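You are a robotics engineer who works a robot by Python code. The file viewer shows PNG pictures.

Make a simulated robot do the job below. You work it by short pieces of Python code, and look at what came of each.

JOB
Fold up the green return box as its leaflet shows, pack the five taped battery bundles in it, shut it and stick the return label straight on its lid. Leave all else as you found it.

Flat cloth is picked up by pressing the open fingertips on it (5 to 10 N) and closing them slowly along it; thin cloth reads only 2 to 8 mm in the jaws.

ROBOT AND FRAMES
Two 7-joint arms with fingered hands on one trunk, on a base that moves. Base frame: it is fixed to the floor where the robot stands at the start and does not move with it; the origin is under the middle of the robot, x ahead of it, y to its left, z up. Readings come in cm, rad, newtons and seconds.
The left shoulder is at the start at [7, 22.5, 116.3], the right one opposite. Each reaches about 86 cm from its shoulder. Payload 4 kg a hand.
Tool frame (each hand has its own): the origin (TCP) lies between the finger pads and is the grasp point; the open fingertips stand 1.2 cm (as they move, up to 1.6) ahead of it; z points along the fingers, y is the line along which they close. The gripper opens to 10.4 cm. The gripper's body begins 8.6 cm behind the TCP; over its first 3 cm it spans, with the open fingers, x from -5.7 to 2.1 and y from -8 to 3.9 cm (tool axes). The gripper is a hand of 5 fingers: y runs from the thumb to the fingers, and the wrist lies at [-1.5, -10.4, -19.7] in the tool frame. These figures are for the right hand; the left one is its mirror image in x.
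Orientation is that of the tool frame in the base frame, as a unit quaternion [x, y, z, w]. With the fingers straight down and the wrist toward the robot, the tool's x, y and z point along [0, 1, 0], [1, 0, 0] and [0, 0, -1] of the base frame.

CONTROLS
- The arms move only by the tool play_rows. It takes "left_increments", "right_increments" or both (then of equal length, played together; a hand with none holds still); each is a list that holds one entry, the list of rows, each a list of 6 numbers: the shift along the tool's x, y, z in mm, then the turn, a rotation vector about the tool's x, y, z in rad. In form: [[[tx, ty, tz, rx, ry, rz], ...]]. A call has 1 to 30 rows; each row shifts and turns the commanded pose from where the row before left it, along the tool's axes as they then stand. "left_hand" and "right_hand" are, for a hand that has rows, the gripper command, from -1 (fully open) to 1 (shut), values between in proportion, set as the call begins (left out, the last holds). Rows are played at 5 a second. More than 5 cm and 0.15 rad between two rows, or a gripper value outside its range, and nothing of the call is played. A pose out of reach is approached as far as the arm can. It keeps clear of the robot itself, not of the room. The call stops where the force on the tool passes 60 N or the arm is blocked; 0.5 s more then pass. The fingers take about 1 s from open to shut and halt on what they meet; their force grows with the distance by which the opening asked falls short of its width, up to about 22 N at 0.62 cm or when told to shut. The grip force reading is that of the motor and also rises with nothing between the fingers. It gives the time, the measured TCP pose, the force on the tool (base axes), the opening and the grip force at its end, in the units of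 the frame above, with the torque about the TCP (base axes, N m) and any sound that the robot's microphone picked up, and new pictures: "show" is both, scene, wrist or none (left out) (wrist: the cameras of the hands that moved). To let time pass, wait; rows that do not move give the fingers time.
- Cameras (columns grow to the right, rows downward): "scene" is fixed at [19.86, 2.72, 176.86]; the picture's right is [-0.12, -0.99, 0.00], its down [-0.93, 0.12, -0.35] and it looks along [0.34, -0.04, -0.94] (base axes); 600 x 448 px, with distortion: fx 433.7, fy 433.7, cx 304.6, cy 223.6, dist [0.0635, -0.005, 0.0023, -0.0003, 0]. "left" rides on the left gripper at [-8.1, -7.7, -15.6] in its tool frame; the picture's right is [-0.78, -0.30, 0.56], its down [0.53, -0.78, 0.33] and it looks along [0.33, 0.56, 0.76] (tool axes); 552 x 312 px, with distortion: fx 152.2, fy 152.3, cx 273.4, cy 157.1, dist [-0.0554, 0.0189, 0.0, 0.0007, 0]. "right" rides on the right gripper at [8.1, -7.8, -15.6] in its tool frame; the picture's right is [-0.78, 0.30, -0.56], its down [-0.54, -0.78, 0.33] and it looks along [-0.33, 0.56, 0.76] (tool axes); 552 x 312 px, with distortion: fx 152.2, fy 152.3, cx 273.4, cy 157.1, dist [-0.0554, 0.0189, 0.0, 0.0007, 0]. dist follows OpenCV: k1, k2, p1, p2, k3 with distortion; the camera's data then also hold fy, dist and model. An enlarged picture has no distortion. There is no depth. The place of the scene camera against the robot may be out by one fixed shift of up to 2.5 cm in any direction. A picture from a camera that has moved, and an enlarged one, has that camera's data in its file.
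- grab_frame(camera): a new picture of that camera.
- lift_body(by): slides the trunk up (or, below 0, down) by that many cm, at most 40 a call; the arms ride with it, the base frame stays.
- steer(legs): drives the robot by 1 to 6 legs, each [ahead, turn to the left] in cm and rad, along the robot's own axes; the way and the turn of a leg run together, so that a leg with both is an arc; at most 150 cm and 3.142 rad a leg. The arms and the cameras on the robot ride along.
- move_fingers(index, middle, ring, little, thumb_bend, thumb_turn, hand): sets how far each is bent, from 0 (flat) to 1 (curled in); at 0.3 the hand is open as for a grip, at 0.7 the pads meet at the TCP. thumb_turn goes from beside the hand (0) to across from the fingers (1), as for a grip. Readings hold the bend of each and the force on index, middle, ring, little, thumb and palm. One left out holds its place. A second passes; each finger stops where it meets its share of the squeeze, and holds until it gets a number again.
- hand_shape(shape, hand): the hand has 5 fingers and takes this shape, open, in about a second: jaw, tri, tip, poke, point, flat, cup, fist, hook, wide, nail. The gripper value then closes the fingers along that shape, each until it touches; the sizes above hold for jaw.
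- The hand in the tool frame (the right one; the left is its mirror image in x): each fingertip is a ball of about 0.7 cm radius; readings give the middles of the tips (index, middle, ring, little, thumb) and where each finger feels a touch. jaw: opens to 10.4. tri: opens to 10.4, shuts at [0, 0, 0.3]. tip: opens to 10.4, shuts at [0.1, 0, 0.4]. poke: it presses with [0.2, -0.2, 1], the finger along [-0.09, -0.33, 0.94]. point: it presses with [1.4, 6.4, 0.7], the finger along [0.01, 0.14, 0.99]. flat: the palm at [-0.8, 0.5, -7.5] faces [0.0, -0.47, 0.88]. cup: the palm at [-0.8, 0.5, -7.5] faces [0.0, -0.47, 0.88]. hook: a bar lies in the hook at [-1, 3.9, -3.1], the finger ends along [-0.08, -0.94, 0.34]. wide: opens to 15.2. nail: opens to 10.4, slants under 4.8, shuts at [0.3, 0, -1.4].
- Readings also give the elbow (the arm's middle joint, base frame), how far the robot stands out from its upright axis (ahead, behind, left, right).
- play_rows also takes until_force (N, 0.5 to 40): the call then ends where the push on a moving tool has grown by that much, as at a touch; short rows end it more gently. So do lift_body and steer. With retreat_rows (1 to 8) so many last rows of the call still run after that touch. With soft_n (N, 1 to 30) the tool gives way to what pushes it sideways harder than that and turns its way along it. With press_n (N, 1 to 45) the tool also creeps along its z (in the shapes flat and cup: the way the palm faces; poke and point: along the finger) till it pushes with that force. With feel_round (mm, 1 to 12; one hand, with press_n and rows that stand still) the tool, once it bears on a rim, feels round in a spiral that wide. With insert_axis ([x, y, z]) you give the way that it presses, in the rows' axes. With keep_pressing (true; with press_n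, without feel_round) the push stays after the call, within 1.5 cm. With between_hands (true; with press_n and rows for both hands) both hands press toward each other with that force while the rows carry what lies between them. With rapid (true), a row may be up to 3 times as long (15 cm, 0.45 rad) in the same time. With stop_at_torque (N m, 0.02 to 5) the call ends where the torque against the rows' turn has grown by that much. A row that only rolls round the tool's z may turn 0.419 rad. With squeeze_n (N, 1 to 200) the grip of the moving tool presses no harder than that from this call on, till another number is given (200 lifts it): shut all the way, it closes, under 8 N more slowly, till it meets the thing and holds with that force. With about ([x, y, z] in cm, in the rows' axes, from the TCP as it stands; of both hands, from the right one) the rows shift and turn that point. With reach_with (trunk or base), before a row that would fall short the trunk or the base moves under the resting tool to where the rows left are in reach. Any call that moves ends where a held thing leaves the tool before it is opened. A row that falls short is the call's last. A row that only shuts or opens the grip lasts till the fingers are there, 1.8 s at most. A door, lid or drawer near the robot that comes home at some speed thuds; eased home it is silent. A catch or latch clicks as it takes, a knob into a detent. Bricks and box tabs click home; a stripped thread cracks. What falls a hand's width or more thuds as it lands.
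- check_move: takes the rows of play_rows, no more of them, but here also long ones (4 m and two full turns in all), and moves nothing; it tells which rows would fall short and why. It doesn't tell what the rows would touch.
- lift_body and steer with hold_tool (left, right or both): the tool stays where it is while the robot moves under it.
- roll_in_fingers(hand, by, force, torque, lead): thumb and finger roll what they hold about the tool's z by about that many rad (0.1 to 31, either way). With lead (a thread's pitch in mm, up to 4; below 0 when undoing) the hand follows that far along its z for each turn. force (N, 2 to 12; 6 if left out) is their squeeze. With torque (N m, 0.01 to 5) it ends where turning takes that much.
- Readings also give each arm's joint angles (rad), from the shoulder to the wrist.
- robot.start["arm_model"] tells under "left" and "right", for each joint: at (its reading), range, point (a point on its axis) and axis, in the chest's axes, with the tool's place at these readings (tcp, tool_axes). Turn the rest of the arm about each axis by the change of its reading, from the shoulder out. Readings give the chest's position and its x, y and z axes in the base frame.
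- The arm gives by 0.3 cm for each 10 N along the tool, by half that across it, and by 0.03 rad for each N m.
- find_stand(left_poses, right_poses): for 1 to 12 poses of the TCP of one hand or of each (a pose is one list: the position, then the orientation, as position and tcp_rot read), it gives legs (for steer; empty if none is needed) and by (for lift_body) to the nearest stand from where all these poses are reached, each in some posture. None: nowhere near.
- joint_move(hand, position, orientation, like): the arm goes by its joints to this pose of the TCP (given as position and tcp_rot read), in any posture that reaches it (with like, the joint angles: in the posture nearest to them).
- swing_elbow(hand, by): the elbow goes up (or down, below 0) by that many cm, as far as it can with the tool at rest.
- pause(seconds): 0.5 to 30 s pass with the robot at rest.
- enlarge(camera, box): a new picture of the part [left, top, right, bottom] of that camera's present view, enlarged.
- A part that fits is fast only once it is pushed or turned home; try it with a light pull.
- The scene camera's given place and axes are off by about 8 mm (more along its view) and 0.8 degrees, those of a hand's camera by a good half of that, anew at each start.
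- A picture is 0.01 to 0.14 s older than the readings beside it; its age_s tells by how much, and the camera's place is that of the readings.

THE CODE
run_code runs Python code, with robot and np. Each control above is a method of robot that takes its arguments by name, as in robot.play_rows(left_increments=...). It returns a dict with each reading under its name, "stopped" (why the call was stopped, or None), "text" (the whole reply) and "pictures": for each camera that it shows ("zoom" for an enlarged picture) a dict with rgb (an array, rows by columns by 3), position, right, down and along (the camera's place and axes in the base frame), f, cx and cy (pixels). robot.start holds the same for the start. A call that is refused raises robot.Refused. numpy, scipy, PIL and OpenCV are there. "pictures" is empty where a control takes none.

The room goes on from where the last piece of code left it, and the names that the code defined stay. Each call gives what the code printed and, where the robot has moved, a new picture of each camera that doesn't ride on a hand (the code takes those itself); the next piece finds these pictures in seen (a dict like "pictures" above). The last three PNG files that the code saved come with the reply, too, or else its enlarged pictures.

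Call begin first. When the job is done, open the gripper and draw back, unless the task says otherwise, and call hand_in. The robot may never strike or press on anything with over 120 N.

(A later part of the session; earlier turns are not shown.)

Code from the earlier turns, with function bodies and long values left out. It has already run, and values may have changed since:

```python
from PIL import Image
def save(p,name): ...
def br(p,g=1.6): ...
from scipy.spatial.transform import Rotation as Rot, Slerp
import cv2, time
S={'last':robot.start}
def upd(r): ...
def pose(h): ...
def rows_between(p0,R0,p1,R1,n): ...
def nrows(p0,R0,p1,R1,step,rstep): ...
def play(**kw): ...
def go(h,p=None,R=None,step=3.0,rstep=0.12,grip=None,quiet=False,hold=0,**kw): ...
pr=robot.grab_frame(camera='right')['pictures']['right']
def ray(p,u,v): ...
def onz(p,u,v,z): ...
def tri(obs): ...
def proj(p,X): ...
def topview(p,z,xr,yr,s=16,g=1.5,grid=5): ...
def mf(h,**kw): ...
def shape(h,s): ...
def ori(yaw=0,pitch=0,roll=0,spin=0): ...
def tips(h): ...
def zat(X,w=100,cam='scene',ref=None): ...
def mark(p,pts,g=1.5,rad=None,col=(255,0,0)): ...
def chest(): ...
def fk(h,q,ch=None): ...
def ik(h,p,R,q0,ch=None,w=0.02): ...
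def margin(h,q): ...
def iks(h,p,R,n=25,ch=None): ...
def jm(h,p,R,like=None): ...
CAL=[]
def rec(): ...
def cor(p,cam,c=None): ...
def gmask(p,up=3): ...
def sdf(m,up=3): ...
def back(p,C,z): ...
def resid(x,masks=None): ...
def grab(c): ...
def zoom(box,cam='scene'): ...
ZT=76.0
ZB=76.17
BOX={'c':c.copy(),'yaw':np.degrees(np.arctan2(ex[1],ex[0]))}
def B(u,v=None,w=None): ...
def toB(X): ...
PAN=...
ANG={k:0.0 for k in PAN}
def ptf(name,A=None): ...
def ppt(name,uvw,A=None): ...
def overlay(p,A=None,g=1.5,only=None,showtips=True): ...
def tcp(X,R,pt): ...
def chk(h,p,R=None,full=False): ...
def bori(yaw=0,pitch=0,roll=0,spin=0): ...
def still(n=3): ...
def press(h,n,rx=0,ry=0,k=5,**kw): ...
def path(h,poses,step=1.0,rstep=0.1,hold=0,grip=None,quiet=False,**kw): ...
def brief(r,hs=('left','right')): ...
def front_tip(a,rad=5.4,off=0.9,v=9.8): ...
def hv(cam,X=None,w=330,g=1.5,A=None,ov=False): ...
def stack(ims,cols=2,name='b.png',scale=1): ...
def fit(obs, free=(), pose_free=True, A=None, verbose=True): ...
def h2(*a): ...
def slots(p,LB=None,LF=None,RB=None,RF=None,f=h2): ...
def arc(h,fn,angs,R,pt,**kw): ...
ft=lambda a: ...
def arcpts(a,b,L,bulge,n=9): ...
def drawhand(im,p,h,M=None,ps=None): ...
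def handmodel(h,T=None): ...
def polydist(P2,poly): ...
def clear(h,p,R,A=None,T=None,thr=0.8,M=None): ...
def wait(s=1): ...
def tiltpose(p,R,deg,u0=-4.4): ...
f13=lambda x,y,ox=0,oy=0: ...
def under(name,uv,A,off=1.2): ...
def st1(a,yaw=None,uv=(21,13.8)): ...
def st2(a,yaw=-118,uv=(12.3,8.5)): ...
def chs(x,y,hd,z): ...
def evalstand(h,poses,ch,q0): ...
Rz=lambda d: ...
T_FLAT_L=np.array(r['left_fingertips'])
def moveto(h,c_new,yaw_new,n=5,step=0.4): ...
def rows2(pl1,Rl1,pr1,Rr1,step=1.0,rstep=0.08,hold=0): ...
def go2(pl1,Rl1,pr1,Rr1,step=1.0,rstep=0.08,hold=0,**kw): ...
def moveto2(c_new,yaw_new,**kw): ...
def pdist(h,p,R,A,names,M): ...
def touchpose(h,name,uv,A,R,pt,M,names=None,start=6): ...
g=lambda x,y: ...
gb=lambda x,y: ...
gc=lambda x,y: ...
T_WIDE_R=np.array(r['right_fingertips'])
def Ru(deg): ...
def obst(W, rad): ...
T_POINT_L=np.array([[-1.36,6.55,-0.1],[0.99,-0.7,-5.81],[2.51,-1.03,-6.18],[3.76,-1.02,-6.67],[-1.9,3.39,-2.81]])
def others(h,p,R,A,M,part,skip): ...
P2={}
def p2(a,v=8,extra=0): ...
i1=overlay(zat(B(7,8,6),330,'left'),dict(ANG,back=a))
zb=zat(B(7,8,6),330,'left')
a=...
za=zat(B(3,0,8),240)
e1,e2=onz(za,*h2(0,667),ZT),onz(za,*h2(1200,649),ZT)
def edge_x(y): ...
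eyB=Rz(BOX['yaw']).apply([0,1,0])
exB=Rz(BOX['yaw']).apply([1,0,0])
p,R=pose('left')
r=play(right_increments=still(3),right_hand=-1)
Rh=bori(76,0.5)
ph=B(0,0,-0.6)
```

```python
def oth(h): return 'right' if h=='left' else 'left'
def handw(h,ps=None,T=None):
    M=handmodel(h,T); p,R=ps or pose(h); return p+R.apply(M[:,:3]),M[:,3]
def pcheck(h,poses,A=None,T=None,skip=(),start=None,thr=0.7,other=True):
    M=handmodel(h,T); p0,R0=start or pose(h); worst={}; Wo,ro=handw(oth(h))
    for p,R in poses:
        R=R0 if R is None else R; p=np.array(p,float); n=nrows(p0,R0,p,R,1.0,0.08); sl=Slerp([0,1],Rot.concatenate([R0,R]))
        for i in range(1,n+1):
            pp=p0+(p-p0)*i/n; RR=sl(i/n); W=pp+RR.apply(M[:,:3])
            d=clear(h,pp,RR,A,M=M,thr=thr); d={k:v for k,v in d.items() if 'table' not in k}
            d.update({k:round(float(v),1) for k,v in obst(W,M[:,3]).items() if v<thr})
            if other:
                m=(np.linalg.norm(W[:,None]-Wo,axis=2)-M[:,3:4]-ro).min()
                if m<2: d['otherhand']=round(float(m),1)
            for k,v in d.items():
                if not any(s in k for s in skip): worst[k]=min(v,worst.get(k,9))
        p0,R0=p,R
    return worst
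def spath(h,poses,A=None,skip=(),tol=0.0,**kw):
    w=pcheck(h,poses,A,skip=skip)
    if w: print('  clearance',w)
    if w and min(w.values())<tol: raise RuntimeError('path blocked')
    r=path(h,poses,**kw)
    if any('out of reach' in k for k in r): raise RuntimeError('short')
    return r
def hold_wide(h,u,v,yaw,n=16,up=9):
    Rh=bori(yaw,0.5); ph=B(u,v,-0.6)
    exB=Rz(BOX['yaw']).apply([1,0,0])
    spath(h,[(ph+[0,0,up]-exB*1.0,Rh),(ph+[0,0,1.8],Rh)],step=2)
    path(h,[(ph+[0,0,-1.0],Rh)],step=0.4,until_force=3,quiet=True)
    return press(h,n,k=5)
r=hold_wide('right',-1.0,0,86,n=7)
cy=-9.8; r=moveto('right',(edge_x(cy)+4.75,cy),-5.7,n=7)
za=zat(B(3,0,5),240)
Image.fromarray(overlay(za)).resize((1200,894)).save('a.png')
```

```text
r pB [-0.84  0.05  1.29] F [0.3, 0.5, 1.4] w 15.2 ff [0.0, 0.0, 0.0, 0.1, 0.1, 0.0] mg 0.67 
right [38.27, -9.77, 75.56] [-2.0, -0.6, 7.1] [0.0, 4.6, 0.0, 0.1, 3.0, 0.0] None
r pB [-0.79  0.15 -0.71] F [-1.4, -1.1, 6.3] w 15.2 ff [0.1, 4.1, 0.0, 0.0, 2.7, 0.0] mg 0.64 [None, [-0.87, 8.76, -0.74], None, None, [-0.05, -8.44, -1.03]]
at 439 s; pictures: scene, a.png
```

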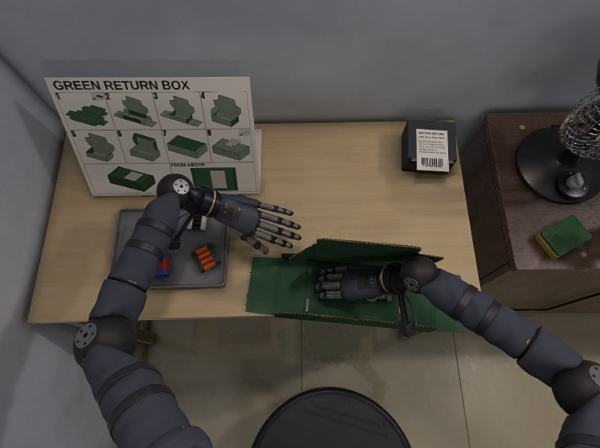

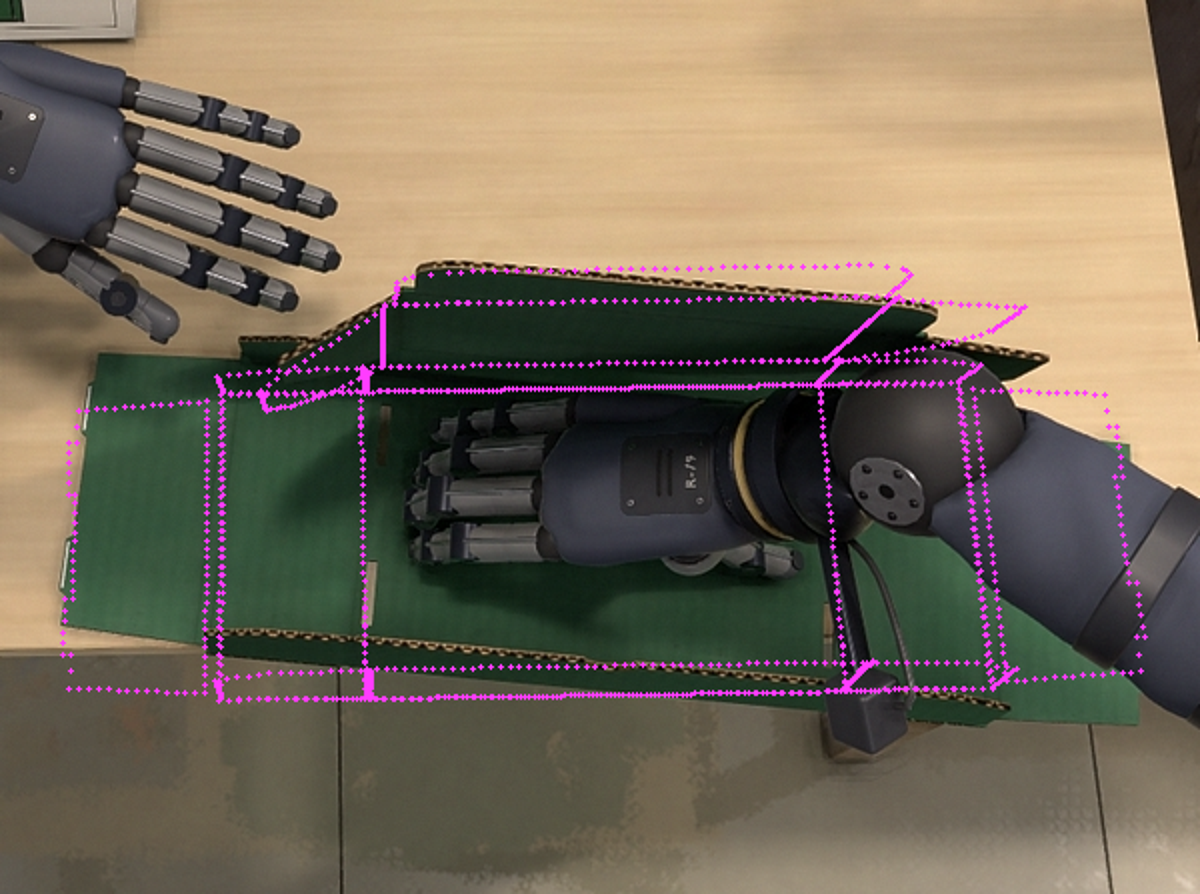

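```python
BOX['c']=np.array([39.15,-10.11,ZB]); BOX['yaw']=-11.86
fit(slots(za,LB=((386,405),(383,465)),LF=((373,561),(369,625)),RF=((828,603),None))+[(za,'siL',(6.55,24.7),h2(100,353)),(za,'siR',(-6.55,-24.7),h2(1138,724)),(za,'siL',(-6.55,24.7),h2(61,626)),(za,'lid',(27.8,10.05),h2(402,294)),(za,'dR',(25,-15.8),h2(1048,358)),(za,'ebL',(11.8,17.65),h2(240,340)),(za,'efR',(-11.8,-17.65),h2(1009,706))],free=['back','lid','front'])
def obstv(W,rad):
    z=W[...,2]-ZT
    dt=np.where(W[...,0]+rad>35.25+0.1*W[...,1],z-rad,9)
    Q=W@Rz(6.3).as_matrix().T
    def boxd(lo,hi): return np.linalg.norm(np.maximum(np.maximum(np.array(lo)-Q,Q-np.array(hi)),0),axis=-1)-rad
    tr=boxd([41.6,23.3,0],[62.3,52,ZT+3.5])
    lf=np.maximum((65.6+0.42*np.maximum(z,0)-Q[...,0])*0.92,17.0-Q[...,1]); lf=np.where(z>27,9,lf-rad)
    dp=boxd([70,-33,0],[85,-18.5,ZT+11])
    dr=boxd([38,-120,0],[90,-40,ZT+8]); fan=boxd([42,-120,0],[90,-50,ZT+50])
    return np.minimum.reduce([dt+0.4,tr-0.3,lf-0.7,dp-0.7,dr-1,fan-3])
def scores(h,M,P,Rs,A,part,skip):
    W=P[:,None,:]+np.einsum('nij,mj->nmi',Rs.as_matrix(),M[:,:3]); rad=M[:,3]
    best=obstv(W,rad).min(1); X=toB(W.reshape(-1,3))
    for k in PAN:
        Rk,t=ptf(k,A); L=(X-t)@Rk; d=np.full(len(L),9.0); near=np.abs(L[:,2])<6.5
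        if near.any(): d[near]=np.hypot(polydist(L[near,:2],PAN[k][3]),L[near,2]+0.12)
        d=d.reshape(len(P),-1)-rad-0.15
        if k in skip: d[:,part]=9
        best=np.minimum(best,d.min(1))
    Wo,ro=handw(oth(h)); q=S['last'][oth(h)+'_joint angles']; pts=fk(oth(h),q)[2]; fa=np.linspace(pts[5],pts[3],8)
    Wo=np.vstack([Wo[::2],fa]); ro=np.r_[ro[::2],[5]*8]
    for wo,r_ in zip(Wo,ro): best=np.minimum(best,(np.linalg.norm(W-wo,axis=2)-rad-r_).min(1)-1.5)
    return best
def partmask(M,fi,n=3):
    part=np.zeros(len(M),bool)
    for f in np.atleast_1d(fi): part[np.where(M[:,4]==f)[0][-n:]]=True
    return part
def plan(h,T,fi,keys,yaws,pits,rolls=(0,),pref=None,cap=1.2,wsm=0.012,wp=0.004,verbose=True,n=3):
    M=handmodel(h,T); part=partmask(M,fi,n); G=np.array([(y,p,r) for y in yaws for p in pits for r in rolls],float)
    Rs=Rot.concatenate([bori(*g_) for g_ in G]); pt=T[np.atleast_1d(fi)[0]]
    q=Rs.as_quat(); D=np.degrees(2*np.arccos(np.clip(abs(q@q.T),0,1)))
    pc=0 if pref is None else wp*np.degrees((bori(*pref).inv()*Rs).magnitude())
    cost=None;bk=[];SC=[];PP=[]
    for X,A,skip in keys:
        P=X-Rs.apply(pt); s=scores(h,M,P,Rs,A,part,skip); SC.append(s); PP.append(P)
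        c=(cap-np.minimum(s,cap))**2+3*np.maximum(0.3-s,0)+pc
        if cost is None: cost=c
        else:
            tot=cost[:,None]+wsm*D+0.0008*D**2; bk.append(tot.argmin(0)); cost=tot.min(0)+c
    i=cost.argmin(); seq=[i]
    for b in bk[::-1]: i=b[i]; seq.append(i)
    seq=seq[::-1]; poses=[(PP[k][i],Rs[int(i)]) for k,i in enumerate(seq)]
    if verbose:
        print('ori',[tuple(int(v) for v in G[i]) for i in seq]); print('clr',np.array([SC[k][i] for k,i in enumerate(seq)]))
        print('ik',evalstand(h,poses,chest(),S['last'][h+'_joint angles']))
    return poses
def earkeys(name,angs,rad=5.2,w=3.2,off=1.15,lead=True):
    sg=1 if name[-1]=='L' else -1; su=1 if name[1]=='b' else -1; keys=[]
    for a in angs:
        A=dict(ANG); A[name]=max(a,ANG[name]); Ak=dict(A); Ak[name]=a
        wall='back' if su>0 else 'front'
        if a>45: A[wall]=Ak[wall]=min(A[wall],92)
        keys.append((under(name,(su*(7.25+w),sg*(10.8+rad)),Ak,off),A,[name]))
    return keys
r=go('right',pose('right')[0]+[0,0,2.2],step=1)
r=hold_wide('right',-0.6,-5,86,n=15,up=2)
t0=time.time()
AE=[-12,0,20,40,60,80,100,115,126]
for nm,T in (('point',T_POINT_L),('flat',T_FLAT_L)):
    for ear in ['ebL','efL']:
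        print(nm,ear); ps=plan('left',T,0 if nm=='point' else [1,0,2],earkeys(ear,AE),range(-130,21,10),[-10,0,10,20,30,40],(-20,0,20),pref=(-60,15,0))
print(time.time()-t0)
```

```text
box [ 39.22 -10.07  76.17] -11.69 {'back': np.float64(97.3), 'lid': np.float64(-0.7), 'front': np.float64(94.3)} res [ 0.2  0.4 -1.   0.5 -0.2  0.1 -0.9 -0.3  0.5 -0.5  0.6  0.8 -1.4 -0.5
  1.9 -0.1  1.  -0.4 -0.2  0.6  0.1 -0.2 -0.8  0. ]
r pB [-1.22  0.05  1.21] F [0.0, 0.1, 0.6] w 15.19 ff [0.0, 0.0, 0.0, 0.1, 0.1, 0.0] mg 0.65 
  clearance {'lit-lid': 0.7}
r pB [-0.57 -4.77  1.28] F [0.3, -0.1, 0.5] w 15.19 ff [0.0, 0.0, 0.0, 0.1, 0.0, 0.0] mg 0.78 
right [37.71, -14.79, 75.29] [-2.2, -1.0, 15.0] [0.1, 8.5, 0.0, 0.0, 6.6, 0.0] None
point ebL
ori [(-70, 20, -20), (-70, 20, -20), (-70, 20, -20), (-70, 20, -20), (-70, 20, -20), (-70, 20, -20), (-70, 20, -20), (-70, 20, -20), (-70, 20, -20)]
clr [0.94 1.04 1.5  1.61 1.82 1.78 1.64 1.34 1.06]
ik [0.57 0.55 0.52 0.5  0.5  0.52 0.55 0.59 0.61]
point efL
ori [(-60, 20, 0), (-60, 20, 0), (-60, 20, 0), (-60, 20, 0), (-60, 20, 0), (-60, 20, 0), (-60, 20, 0), (-70, 20, 0), (-70, 20, 0)]
clr [2.   1.12 1.43 1.62 1.61 1.48 1.2  1.1  0.86]
ik [-1.43 -1.49 -1.76  0.    0.17  0.35  0.5   0.58  0.58]
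flat ebL
ori [(-90, 10, 0), (-90, 10, 0), (-80, 10, 0), (-80, 10, 0), (-80, 10, 0), (-80, 10, 0), (-80, 10, 0), (-80, 10, 0), (-80, 10, 0)]
clr [0.98 0.88 1.19 1.2  1.89 2.15 1.59 1.66 1.08]
ik [0.79 0.8  0.72 0.71 0.72 0.76 0.77 0.76 0.75]
flat efL
ori [(-70, 20, 0), (-70, 20, 0), (-70, 20, 0), (-70, 20, 0), (-70, 20, 0), (-70, 20, 0), (-70, 20, 0), (-70, 20, 0), (-80, 20, 0)]
clr [1.91 1.6  2.26 2.13 2.18 2.15 1.91 1.17 1.15]
ik [0.29 0.33 0.42 0.52 0.62 0.66 0.64 0.62 0.73]
11.40834379196167
at 445 s; pictures: scene
```

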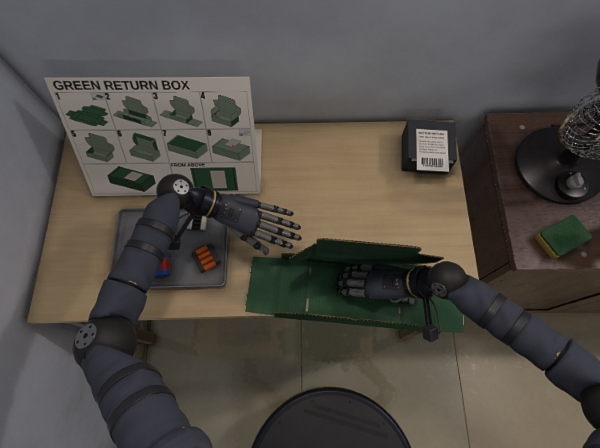

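```python
r=shape('left','point'); r=wait(1.5); T_POINT_L=np.array(r['left_fingertips']); print(T_POINT_L[[0,1,4]])
ANG['back']=96
ps=plan('left',T_POINT_L,0,earkeys('ebL',AE),range(-110,-39,10),[10,20,30],(-20,0),pref=(-70,20,-10))
eyB=Rz(BOX['yaw']).apply([0,1,0]); exB=Rz(BOX['yaw']).apply([1,0,0]); ez=np.array([0,0,1.])
r=spath('left',[(ps[0][0]+eyB*5+ez*4,ps[0][1]),ps[0]],step=1.5)
def runarc(h,ps,fmax=10,step=0.6,**kw):
    for k,x in enumerate(ps):
        r=path(h,[x],step=step,rstep=0.06,quiet=True,**kw)
        print(k,r[h+'_contact_force'],r[h+'_finger forces'],r['stopped'] or '',*[v for kk,v in r.items() if 'out of reach' in kk or 'sound' in kk or 'heard' in kk])
        if r['stopped'] or np.linalg.norm(r[h+'_contact_force'])>fmax or max(r[h+'_finger forces'])>fmax or any('out of reach' in kk for kk in r): print('halted'); return False
    return True
ok=runarc('left',ps[1:])
i1=overlay(zat(B(2,9,4),130),dict(ANG,ebL=126,back=92))
if ok:
    r=path('left',[ps[6],ps[5],ps[4],(ps[4][0]+eyB*5+ez*2,None)],step=0.8)
za=zat(B(2,9,4),130); zb=zat(B(2,11,3),200,'left'); zc=zat(B(2,11,3),200,'right')
stack([i1,br(za,1.8),br(zb,1.8),br(zc,1.8)],name='a.png',scale=1.3)
```

```text
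[[-1.38  6.37  0.08]
 [ 1.01 -0.72 -5.71]
 [-1.75  3.09 -2.68]]
ori [(-70, 20, -20), (-70, 20, -20), (-70, 20, -20), (-70, 20, -20), (-70, 20, -20), (-70, 20, -20), (-70, 20, -20), (-70, 20, -20), (-70, 20, -20)]
clr [1.12 1.02 1.47 1.8  1.87 1.85 1.63 1.33 1.05]
ik [0.57 0.55 0.53 0.51 0.51 0.52 0.56 0.59 0.61]
l pB [ 7.72 21.5   0.81] F [0.2, -0.1, 0.0] w 0.01 ff [0.0, 0.0, 0.0, 0.0, 0.0, 0.0] mg 0.60 
0 [-0.8, 0.1, -0.6] [0.0, 0.0, 0.0, 0.1, 0.0, 0.0] 
1 [0.1, -0.4, 0.1] [0.6, 0.0, 0.0, 0.1, 0.0, 0.0] 
2 [6.6, 4.1, 2.7] [7.2, 0.0, 0.0, 0.0, 0.0, 0.0] 
3 [8.7, 7.0, 3.3] [10.1, 0.0, 0.1, 0.0, 0.0, 0.0] 
halted
at 456 s; pictures: scene, a.png
```

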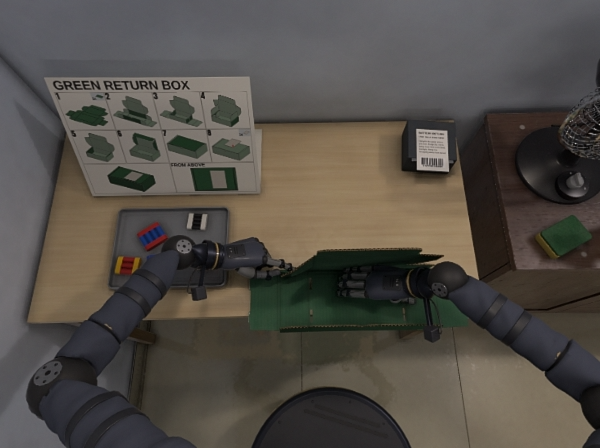

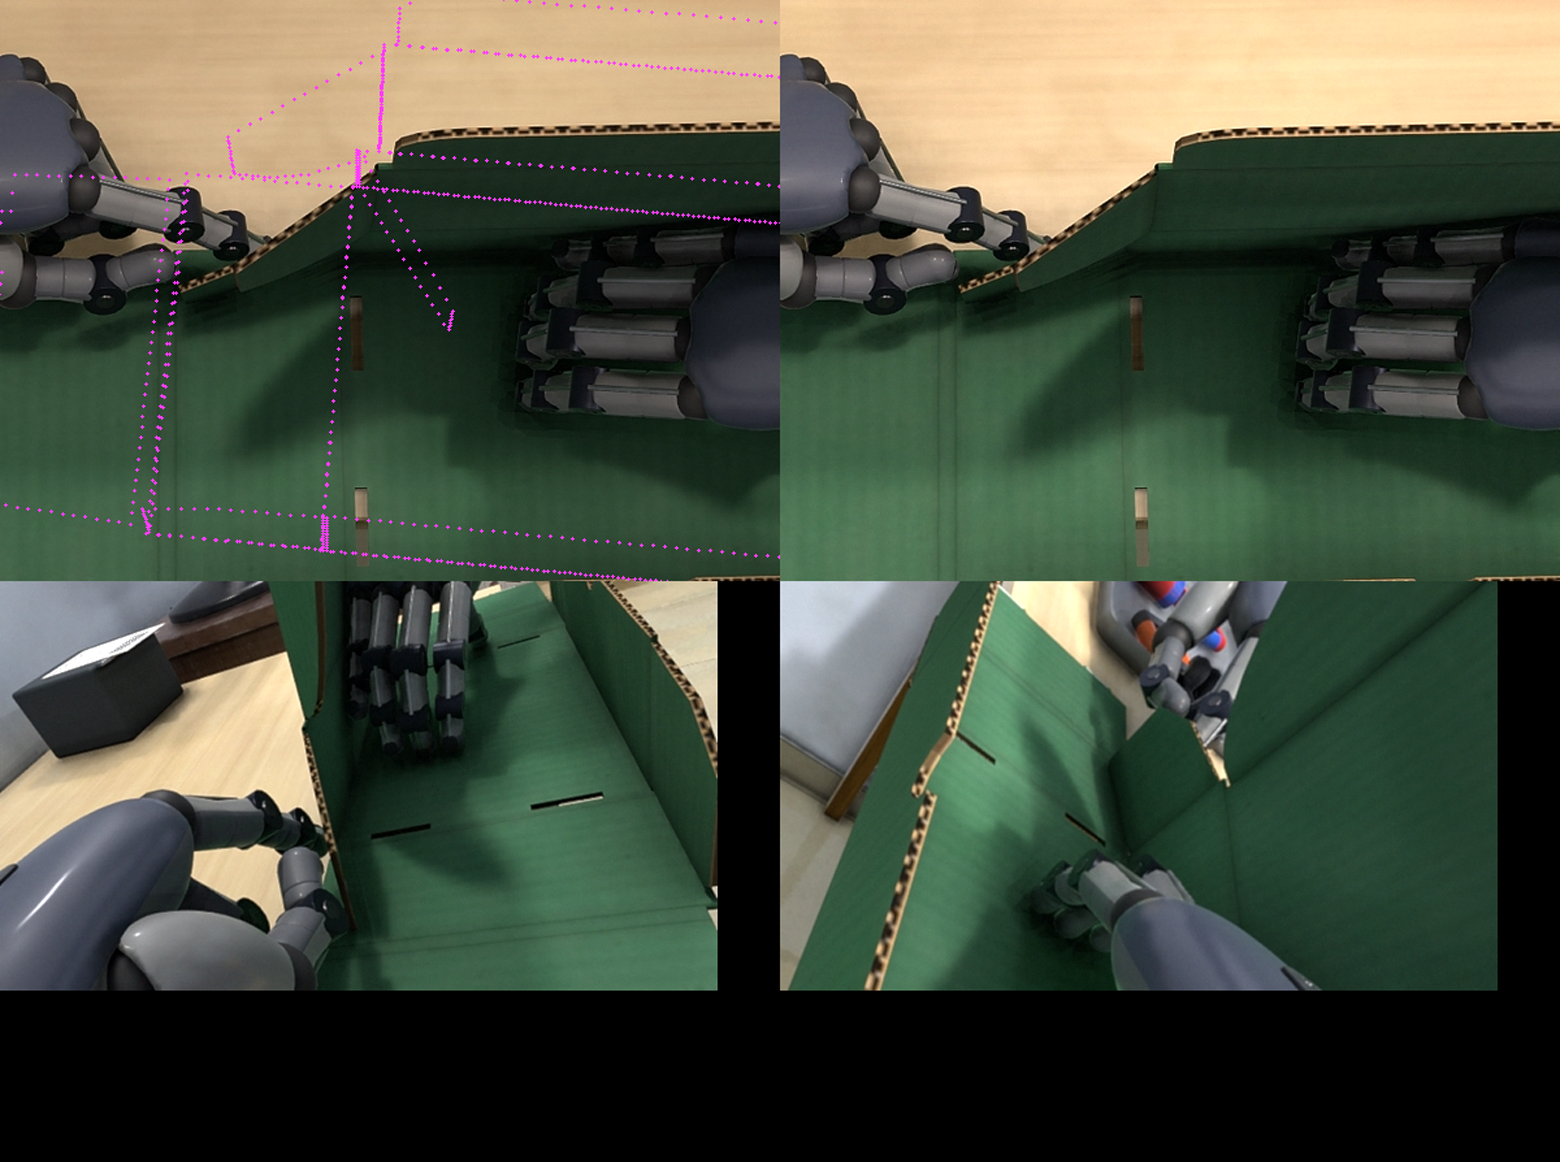

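```python
r=path('left',[ps[3],ps[2],ps[1]],step=0.5); brief(r,('right',))
za=zat(B(1,0,3),240); zb=zat(B(5,15,2),120,'left')
Image.fromarray(br(za,1.7)).resize((1200,894)).save('a.png')
stack([br(zb,2.0),br(zat(B(5,15,2),120,'right'),2.2)],name='b.png',scale=1.3)
```

```text
l pB [ 6.27 21.3   0.69] F [-0.5, -1.0, 0.3] w 9.61 ff [0.1, 0.1, 0.0, 0.0, 0.0, 0.0] mg 0.60 
r pB [-0.53 -5.04 -0.81] F [-1.4, -1.2, 14.2] w 15.2 ff [0.1, 8.8, 0.0, 0.1, 4.9, 0.0] mg 0.78 [None, [-0.79, 8.68, -0.68], None, None, [0.03, -8.43, -1.03]]
at 458 s; pictures: scene, a.png, b.png
```

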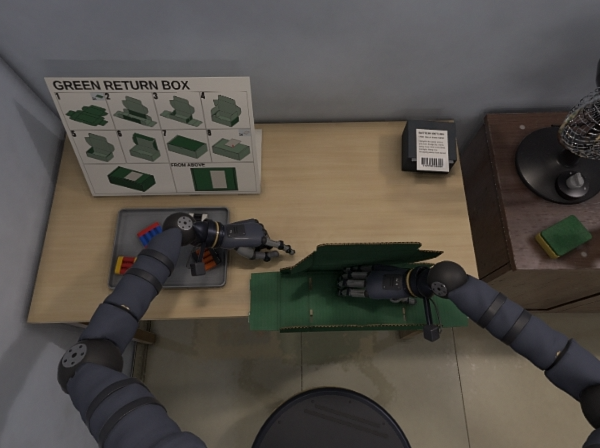

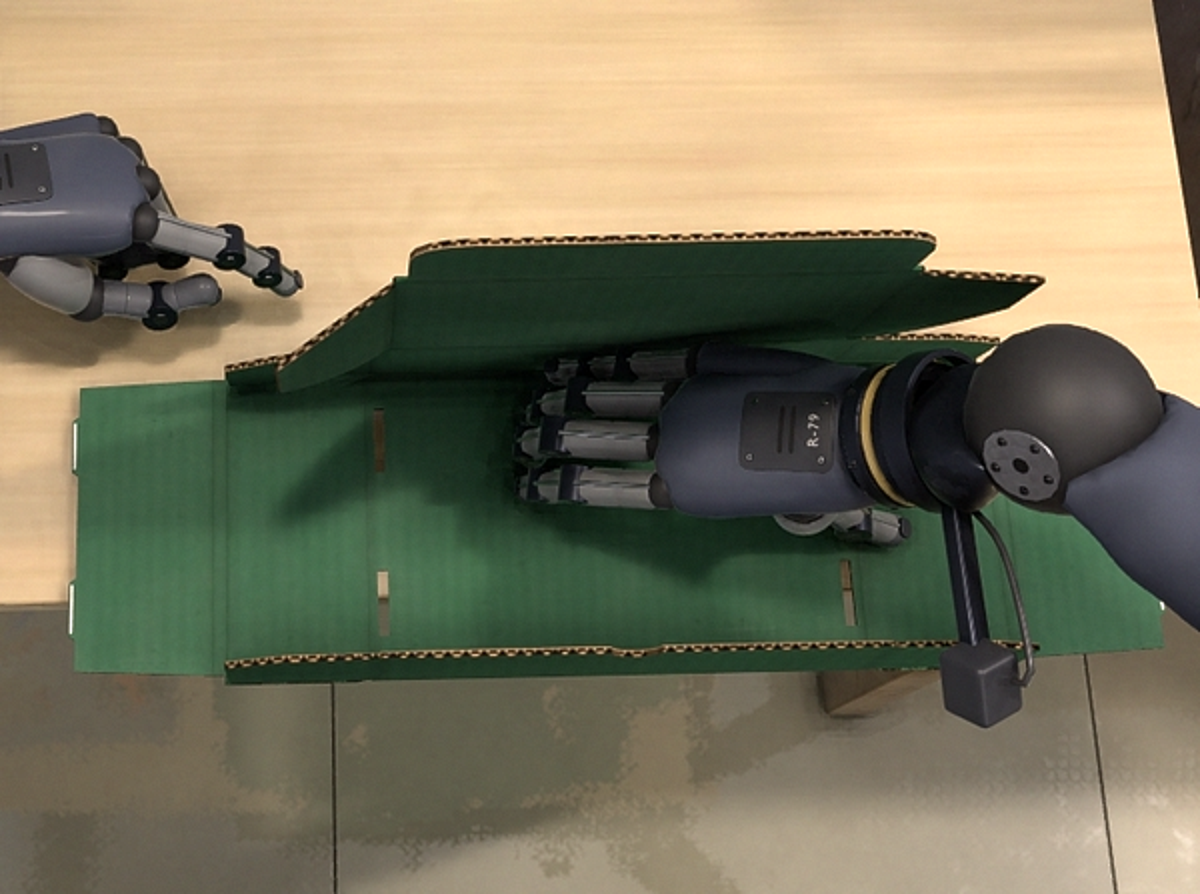

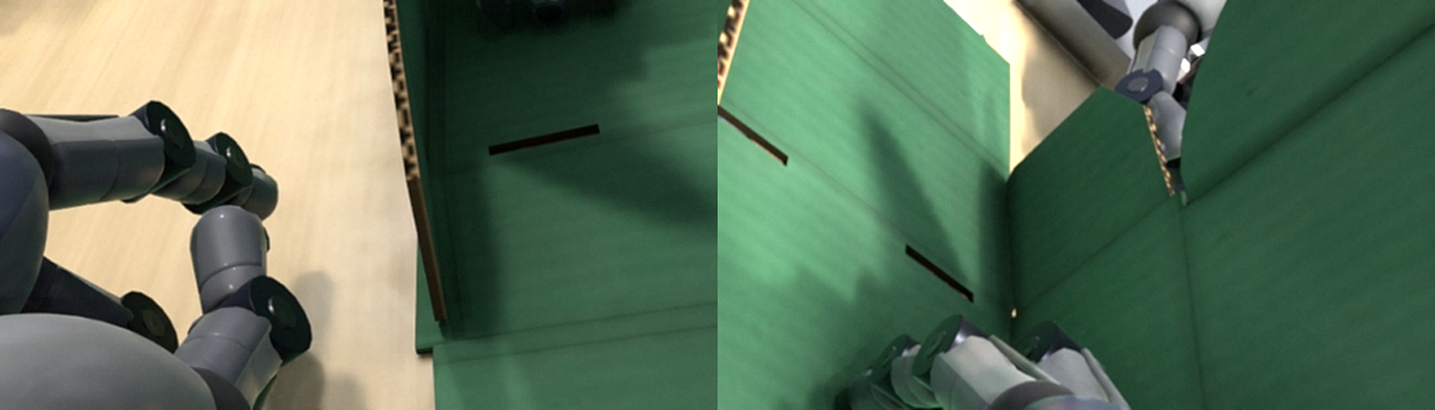

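```python
ANG.update(back=92,ebL=4)
fit(slots(za,LB=((379,408),(380,471)),LF=((383,571),(385,636)),RF=((846,560),(851,625)))+[(za,'siL',(6.55,24.7),h2(80,388)),(za,'siL',(-6.55,24.7),h2(75,670)),(za,'lid',(27.8,10.05),h2(397,279)),(za,'dR',(25,-15.8),h2(1044,281)),(za,'ebL',(11.8,17.65),h2(226,369)),(za,'efR',(-11.8,-17.65),h2(1040,648)),(za,'front',(-13.5,0),h2(638,648))],free=['back','lid','front','ebL'])
def axesB():
    global eyB,exB
    eyB=Rz(BOX['yaw']).apply([0,1,0]); exB=Rz(BOX['yaw']).apply([1,0,0])
axesB(); print('edge u at v=0',edge_x(BOX['c'][1])-BOX['c'][0], clear('right',*pose('right')))
def earkeys(name,angs,off=1.15):
    sg=1 if name[-1]=='L' else -1; su=1 if name[1]=='b' else -1; keys=[]
    for a in angs:
        w=np.interp(a,[0,10,50,90],[1.2,1.3,2.6,2.8]); rad=np.interp(a,[0,50,126],[5.8,5.6,5.3])
        A=dict(ANG); A[name]=max(a,ANG[name]); wall='back' if su>0 else 'front'
        A[wall]=min(A[wall],np.interp(a,[0,45],[96,91])); Ak=dict(A); Ak[name]=a
        keys.append((under(name,(su*(7.25+w),sg*(10.8+rad)),Ak,off),A,[name,'so'+name[-1],'base']))
    return keys
AE=[-10,0,10,20,30,45,60,80,100,115,126]
ps=plan('left',T_POINT_L,0,earkeys('ebL',AE),range(-110,-39,10),[0,10,20,30],(-20,-10,0),pref=(-70,15,-10))
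r=spath('left',[ps[0]],step=1.0)
ok=runarc('left',ps[1:],fmax=5,step=0.4)
stack([overlay(zat(B(2,9,4),130),dict(ANG,ebL=126,back=92)),hv('left',B(2,11,3),200)],name='a.png',scale=1.3)
```

```text
box [ 37.83 -10.48  76.17] -5.35 {'back': np.float64(98.3), 'lid': np.float64(-6.3), 'front': np.float64(94.1), 'ebL': np.float64(2.5)} res [ 0.1  1.   0.3  0.4  0.1 -0.7 -0.1 -0.8 -0.8 -0.2 -0.2 -0.3  2.1  0.6
  1.7  0.3  0.2 -0.  -0.1  0.   0.3 -0.  -2.1 -0.2 -1.2  0.5]
edge u at v=0 -3.617482313704265 {'idx-base': -0.0, 'mid-base': -0.1, 'ring-base': 0.1, 'thumb-base': 0.7, 'lit-back': -0.3, 'palm-back': 0.4, 'lit-lid': -0.2, 'palm-lid': 0.1, 'thumb-soR': -0.2, 'idx-table': 0.2, 'mid-table': 0.1, 'ring-table': 0.3, 'thumb-table': -0.0}
ori [(-70, 10, -20), (-70, 10, -20), (-70, 10, -20), (-70, 10, -20), (-70, 10, -20), (-70, 20, -10), (-70, 20, -10), (-70, 20, -10), (-70, 20, -10), (-70, 20, -10), (-70, 20, -10)]
clr [1.14 1.04 0.8  1.03 1.37 1.25 1.49 1.62 1.56 1.39 1.2 ]
ik [0.71 0.69 0.68 0.67 0.67 0.46 0.48 0.53 0.62 0.65 0.66]
l pB [ 7.95 22.49 -0.14] F [-0.4, 0.3, -0.2] w 9.61 ff [0.1, 0.0, 0.0, 0.1, 0.0, 0.1] mg 0.71 
0 [-0.8, -0.4, -0.9] [0.0, 0.0, 0.0, 0.1, 0.0, 0.0] 
1 [0.4, 0.1, 0.5] [0.2, 0.0, 0.0, 0.1, 0.0, 0.0] 
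2 [0.1, -0.3, -0.2] [0.6, 0.1, 0.0, 0.0, 0.0, 0.0] 
3 [0.6, 0.3, -0.1] [1.1, 0.0, 0.0, 0.0, 0.0, 0.1] 
4 [0.9, 0.7, -0.3] [1.7, 0.0, 0.1, 0.1, 0.1, 0.1] 
5 [1.2, 0.0, -0.2] [1.3, 0.0, 0.1, 0.0, 0.0, 0.1] 
6 [0.6, -0.4, 1.0] [0.5, 0.0, 0.0, 0.0, 0.0, 0.0] 
7 [-0.8, 1.2, 0.0] [0.8, 0.1, 0.0, 0.1, 0.0, 0.1] 
8 [-0.9, 0.1, 0.2] [0.9, 0.0, 0.0, 0.0, 0.0, 0.1] 
9 [-1.2, 0.6, -0.7] [0.7, 0.1, 0.0, 0.0, 0.0, 0.0]
at 472 s; pictures: scene, a.png
```

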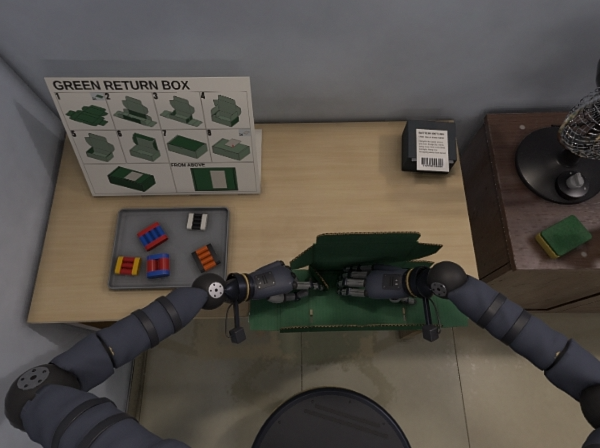

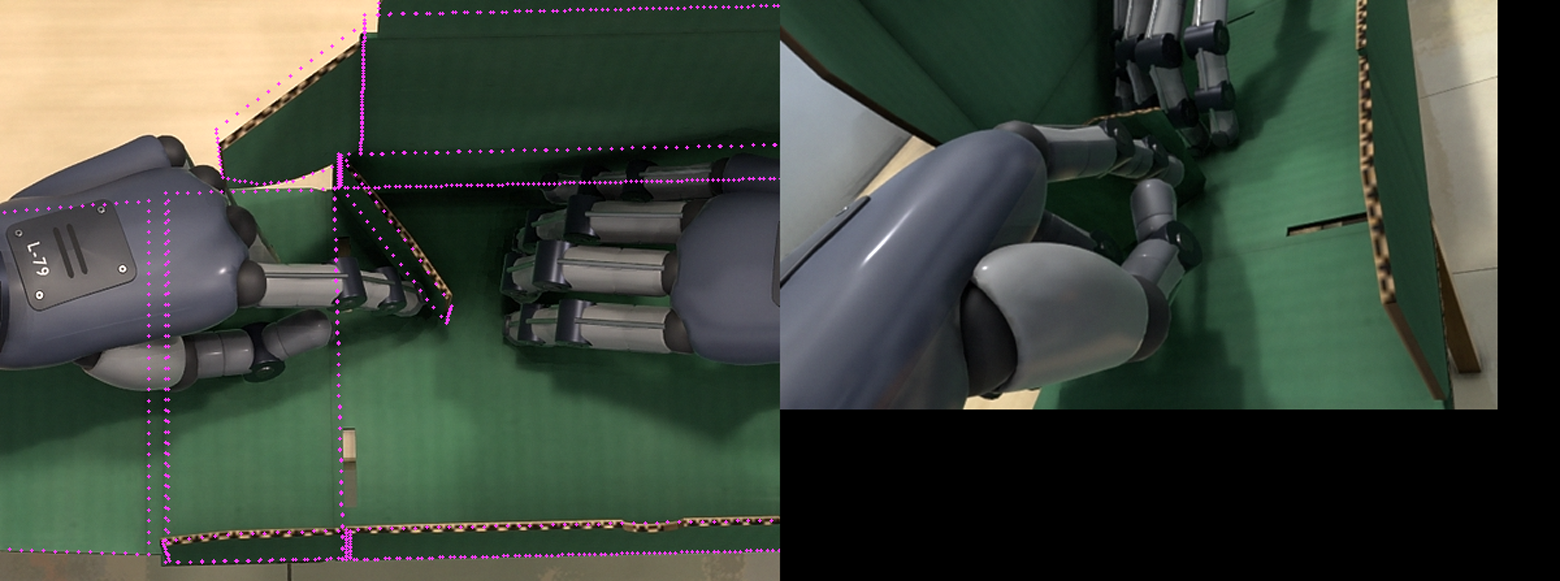

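```python
r=path('left',[ps[8],ps[7],ps[6],(ps[6][0]+eyB*6+ez*2,None)],step=0.8)
za=zat(B(1,9,4),130)
Image.fromarray(overlay(za,dict(ANG,ebL=88,back=92),g=2)).resize((1200,894)).save('a.png')
ANG.update(ebL=88,back=92,lid=0)
ps=plan('left',T_POINT_L,0,earkeys('efL',AE),range(-90,1,10),[0,10,20,30],(-20,-10,0,10),pref=(-40,15,0))
for p,R in ps[:2]: print(chk('left',p,R)[:250])
print(S['last']['left_joint angles'])
```

```text
l pB [ 1.89 26.6   2.37] F [0.1, -0.2, 0.3] w 0.0 ff [0.1, 0.0, 0.0, 0.0, 0.1, 0.0] mg 0.16 
ori [(-40, 20, 0), (-40, 20, 0), (-40, 20, 0), (-40, 20, 0), (-40, 20, 0), (-40, 20, 0), (-40, 20, 0), (-40, 20, 0), (-50, 20, -10), (-50, 20, -10), (-50, 20, -10)]
clr [2.14 1.2  0.8  1.03 1.43 1.52 1.46 1.21 1.   1.12 0.74]
ik [0.07 0.09 0.12 0.16 0.2  0.2  0.2  0.11 0.   0.   0.  ]
every row is in reach
every row is in reach
[-0.079, 1.436, -0.565, 1.726, 2.698, -0.641, -1.634]
at 476 s; pictures: scene, a.png
```

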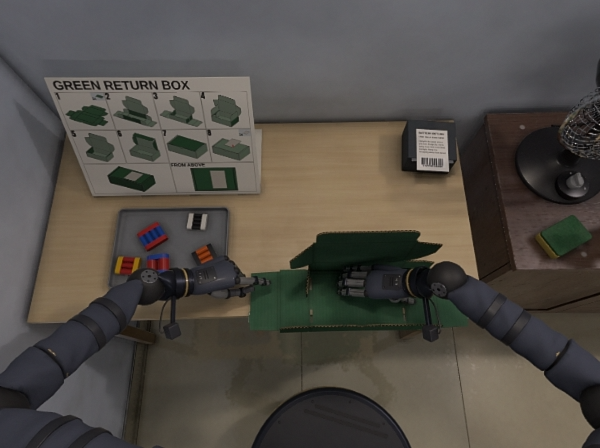

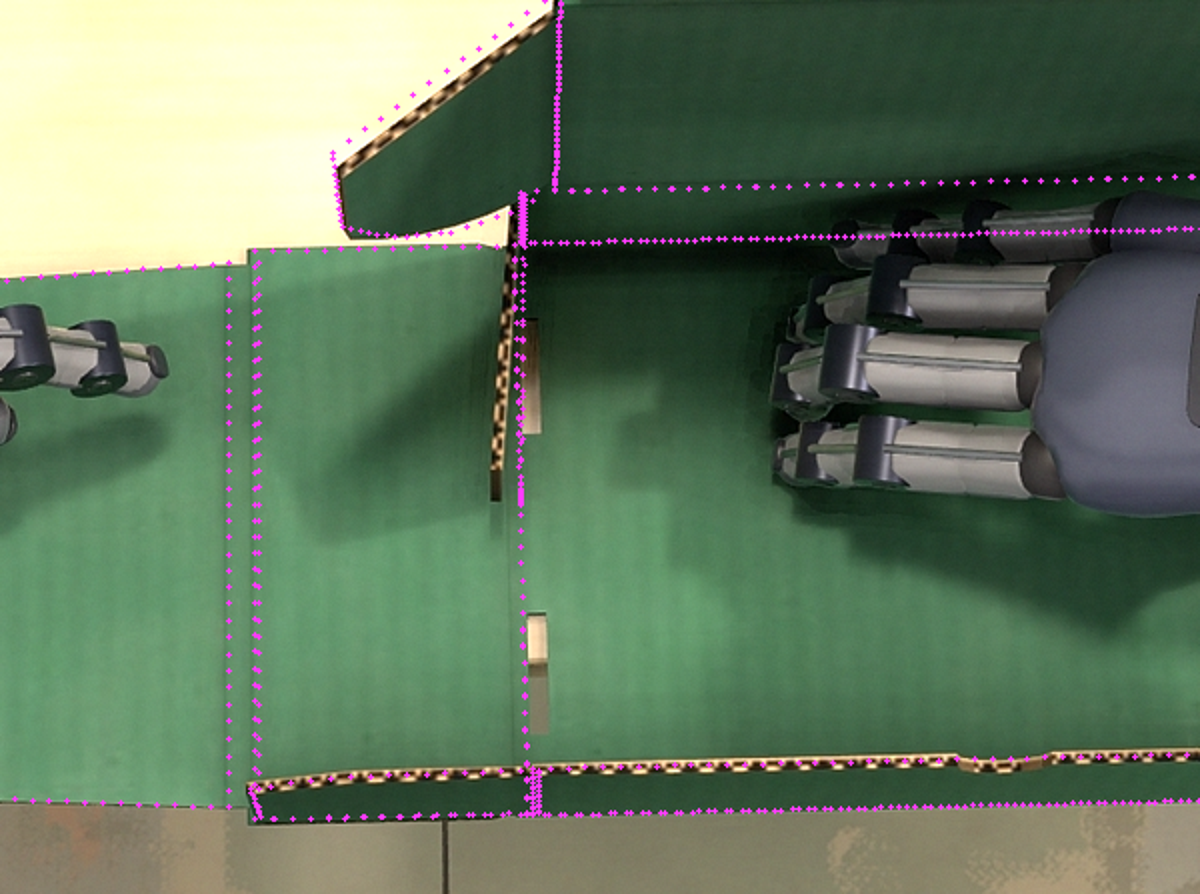

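```python
ANG.update(ebL=85.5)
print(S['last']['left_elbow'])
r=upd(robot.swing_elbow(hand='left',by=-14)); print(r['left_elbow'],r['left_joint angles'])
ps=plan('left',T_POINT_L,0,earkeys('efL',AE),range(-90,1,10),[0,10,20,30],(-20,-10,0,10),pref=(-45,15,0))
p0_=pose('left')[0]
r=spath('left',[(p0_+ez*6,None),(ps[0][0]+ez*8-exB*1+eyB*2,ps[0][1]),(ps[0][0]-exB*1+eyB*1,ps[0][1]),ps[0]],step=1.5)
print(r['left_elbow'],r['left_joint angles'])
ok=runarc('left',ps[1:],fmax=5,step=0.4)
stack([overlay(zat(B(0,9,4),130),dict(ANG,efL=126,front=92)),hv('left',B(0,11,3),200)],name='a.png',scale=1.3)
```

```text
[21.06, 46.8, 110.76]
[13.2, 43.72, 97.54] [-0.344, 0.934, 0.168, 1.726, 1.92, -1.049, -1.148]
ori [(-50, 20, 0), (-50, 20, 0), (-50, 20, 0), (-50, 20, 0), (-50, 20, 0), (-50, 20, 0), (-50, 20, 0), (-50, 20, 0), (-50, 20, 0), (-60, 20, -10), (-60, 20, -10)]
clr [1.97 1.   0.8  1.03 1.43 1.5  1.51 1.35 1.02 1.26 1.1 ]
ik [0.24 0.26 0.27 0.28 0.28 0.28 0.29 0.29 0.28 0.43 0.41]
l pB [-12.17  21.64  -0.85] F [0.1, 1.9, 0.0] w 0.0 ff [0.0, 0.1, 0.1, 0.0, 0.0, 0.0] mg 0.23 
[-10.74, 32.79, 94.24] [-0.852, 0.218, 0.403, 2.283, 1.274, -0.852, -1.077]
0 [-0.4, -0.5, 0.8] [0.0, 0.1, 0.0, 0.0, 0.0, 0.1] 
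1 [-0.5, 0.4, -0.5] [0.4, 0.1, 0.0, 0.0, 0.0, 0.0] 
2 [-0.9, -0.7, -0.1] [1.0, 0.0, 0.0, 0.0, 0.0, 0.0] 
3 [-0.7, 0.4, -1.0] [1.0, 0.0, 0.1, 0.1, 0.0, 0.1] 
4 [-0.3, 0.1, 0.1] [0.9, 0.1, 0.0, 0.0, 0.0, 0.0] 
5 [0.0, 1.2, 0.4] [1.0, 0.1, 0.1, 0.1, 0.0, 0.0] 
6 [0.2, 0.5, 0.7] [0.7, 0.0, 0.0, 0.1, 0.1, 0.0] 
7 [0.0, -0.4, -0.3] [0.8, 0.1, 0.0, 0.1, 0.1, 0.0] 
8 [1.0, 0.2, 0.5] [0.7, 0.0, 0.2, 0.0, 0.1, 0.0] 
9 [0.8, 0.6, -0.5] [0.8, 0.1, 0.0, 0.0, 0.1, 0.1]
at 495 s; pictures: scene, a.png
```

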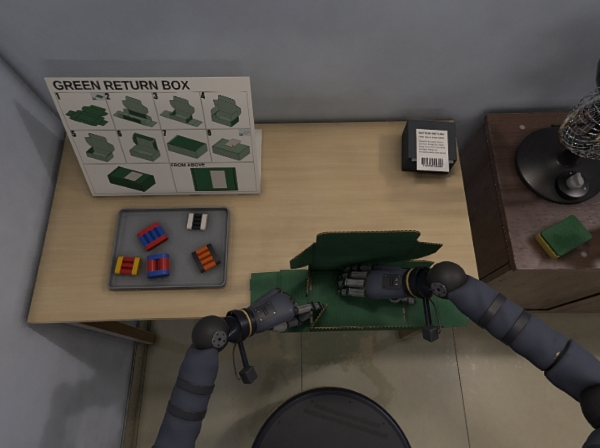

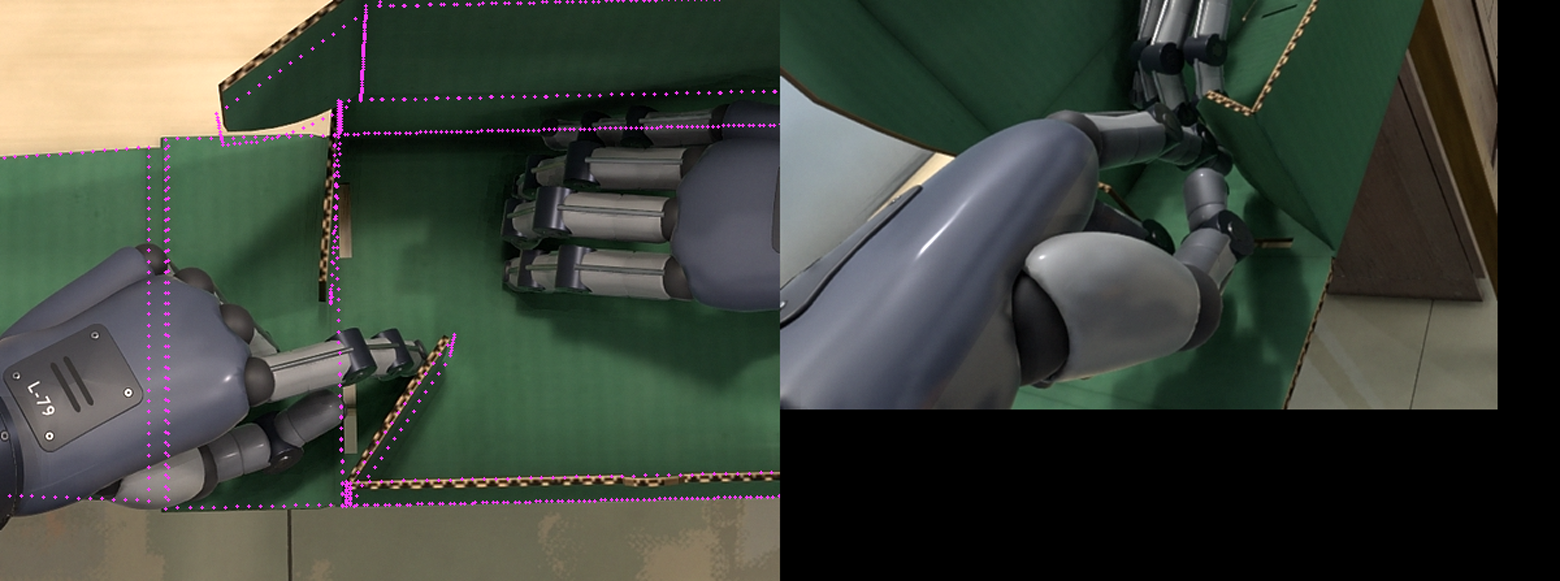

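```python
X=earkeys('efL',[130])[0][0]; R=ps[-1][1]
r=path('left',[(tcp(X,R,T_POINT_L[0]),R)],step=0.3,hold=1)
r=path('left',[ps[9],ps[8],ps[7],(ps[7][0]+eyB*5+ez*2,None)],step=0.8)
za=zat(B(0,9,4),130)
ANG.update(efL=88,front=92)
Image.fromarray(overlay(za,g=2)).resize((1200,894)).save('a.png')
# dresser corner from earlier pictures
print(tri([(cor(CAL[0]['scene'],'scene'),515,269),(cor(pr,'right'),466/2,(1058-624)/2)]), tri([(cor(CAL[0]['scene'],'scene'),486,114),(cor(pr,'right'),577/2,(851-624)/2)]))
r=spath('right',[(pose('right')[0]+ez*3-exB*1.0,None)],skip=('base','soR','back','lid','table'),step=1)
r=spath('right',[(B(-3,-12,10),bori(70,5)),(B(-3,-24,9),bori(60,15))],step=2)
r=shape('right','point'); r=wait(1.5); T_POINT_R=np.array(r['right_fingertips']); print(T_POINT_R[[0,1,4]],r['right_joint angles'],r['right_elbow'])
```

```text
l pB [-4.54 13.97  0.45] F [-1.0, 0.8, -0.6] w 9.59 ff [0.5, 0.0, 0.0, 0.0, 0.1, 0.0] mg 0.40 [[-1.87, 6.7, 0.59], None, None, None, None]
l pB [-4.75 23.47  2.72] F [-0.3, -0.4, 0.2] w 9.59 ff [0.0, 0.0, 0.0, 0.0, 0.1, 0.0] mg 0.28 
(array([ 40.8 , -49.05,  75.28]), [0.06, 0.06]) (array([ 81.63, -51.28,  78.9 ]), [0.17, 0.17])
r pB [-0.81 -4.21  1.49] F [0.1, 0.3, -0.4] w 15.18 ff [0.1, 0.0, 0.0, 0.1, 0.1, 0.1] mg 0.81 
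r pB [ -3.01 -24.18   8.86] F [0.3, 0.2, -0.9] w 15.18 ff [0.0, 0.0, 0.0, 0.0, 0.0, 0.1] mg 0.76 
[[ 1.35  6.27  0.  ]
 [-1.05 -0.71 -5.82]
 [ 1.81  3.12 -2.69]] [0.969, 1.009, -1.244, 1.758, 1.943, -0.778, -0.967] [-4.61, -55.65, 106.09]
at 507 s; pictures: scene, a.png
```

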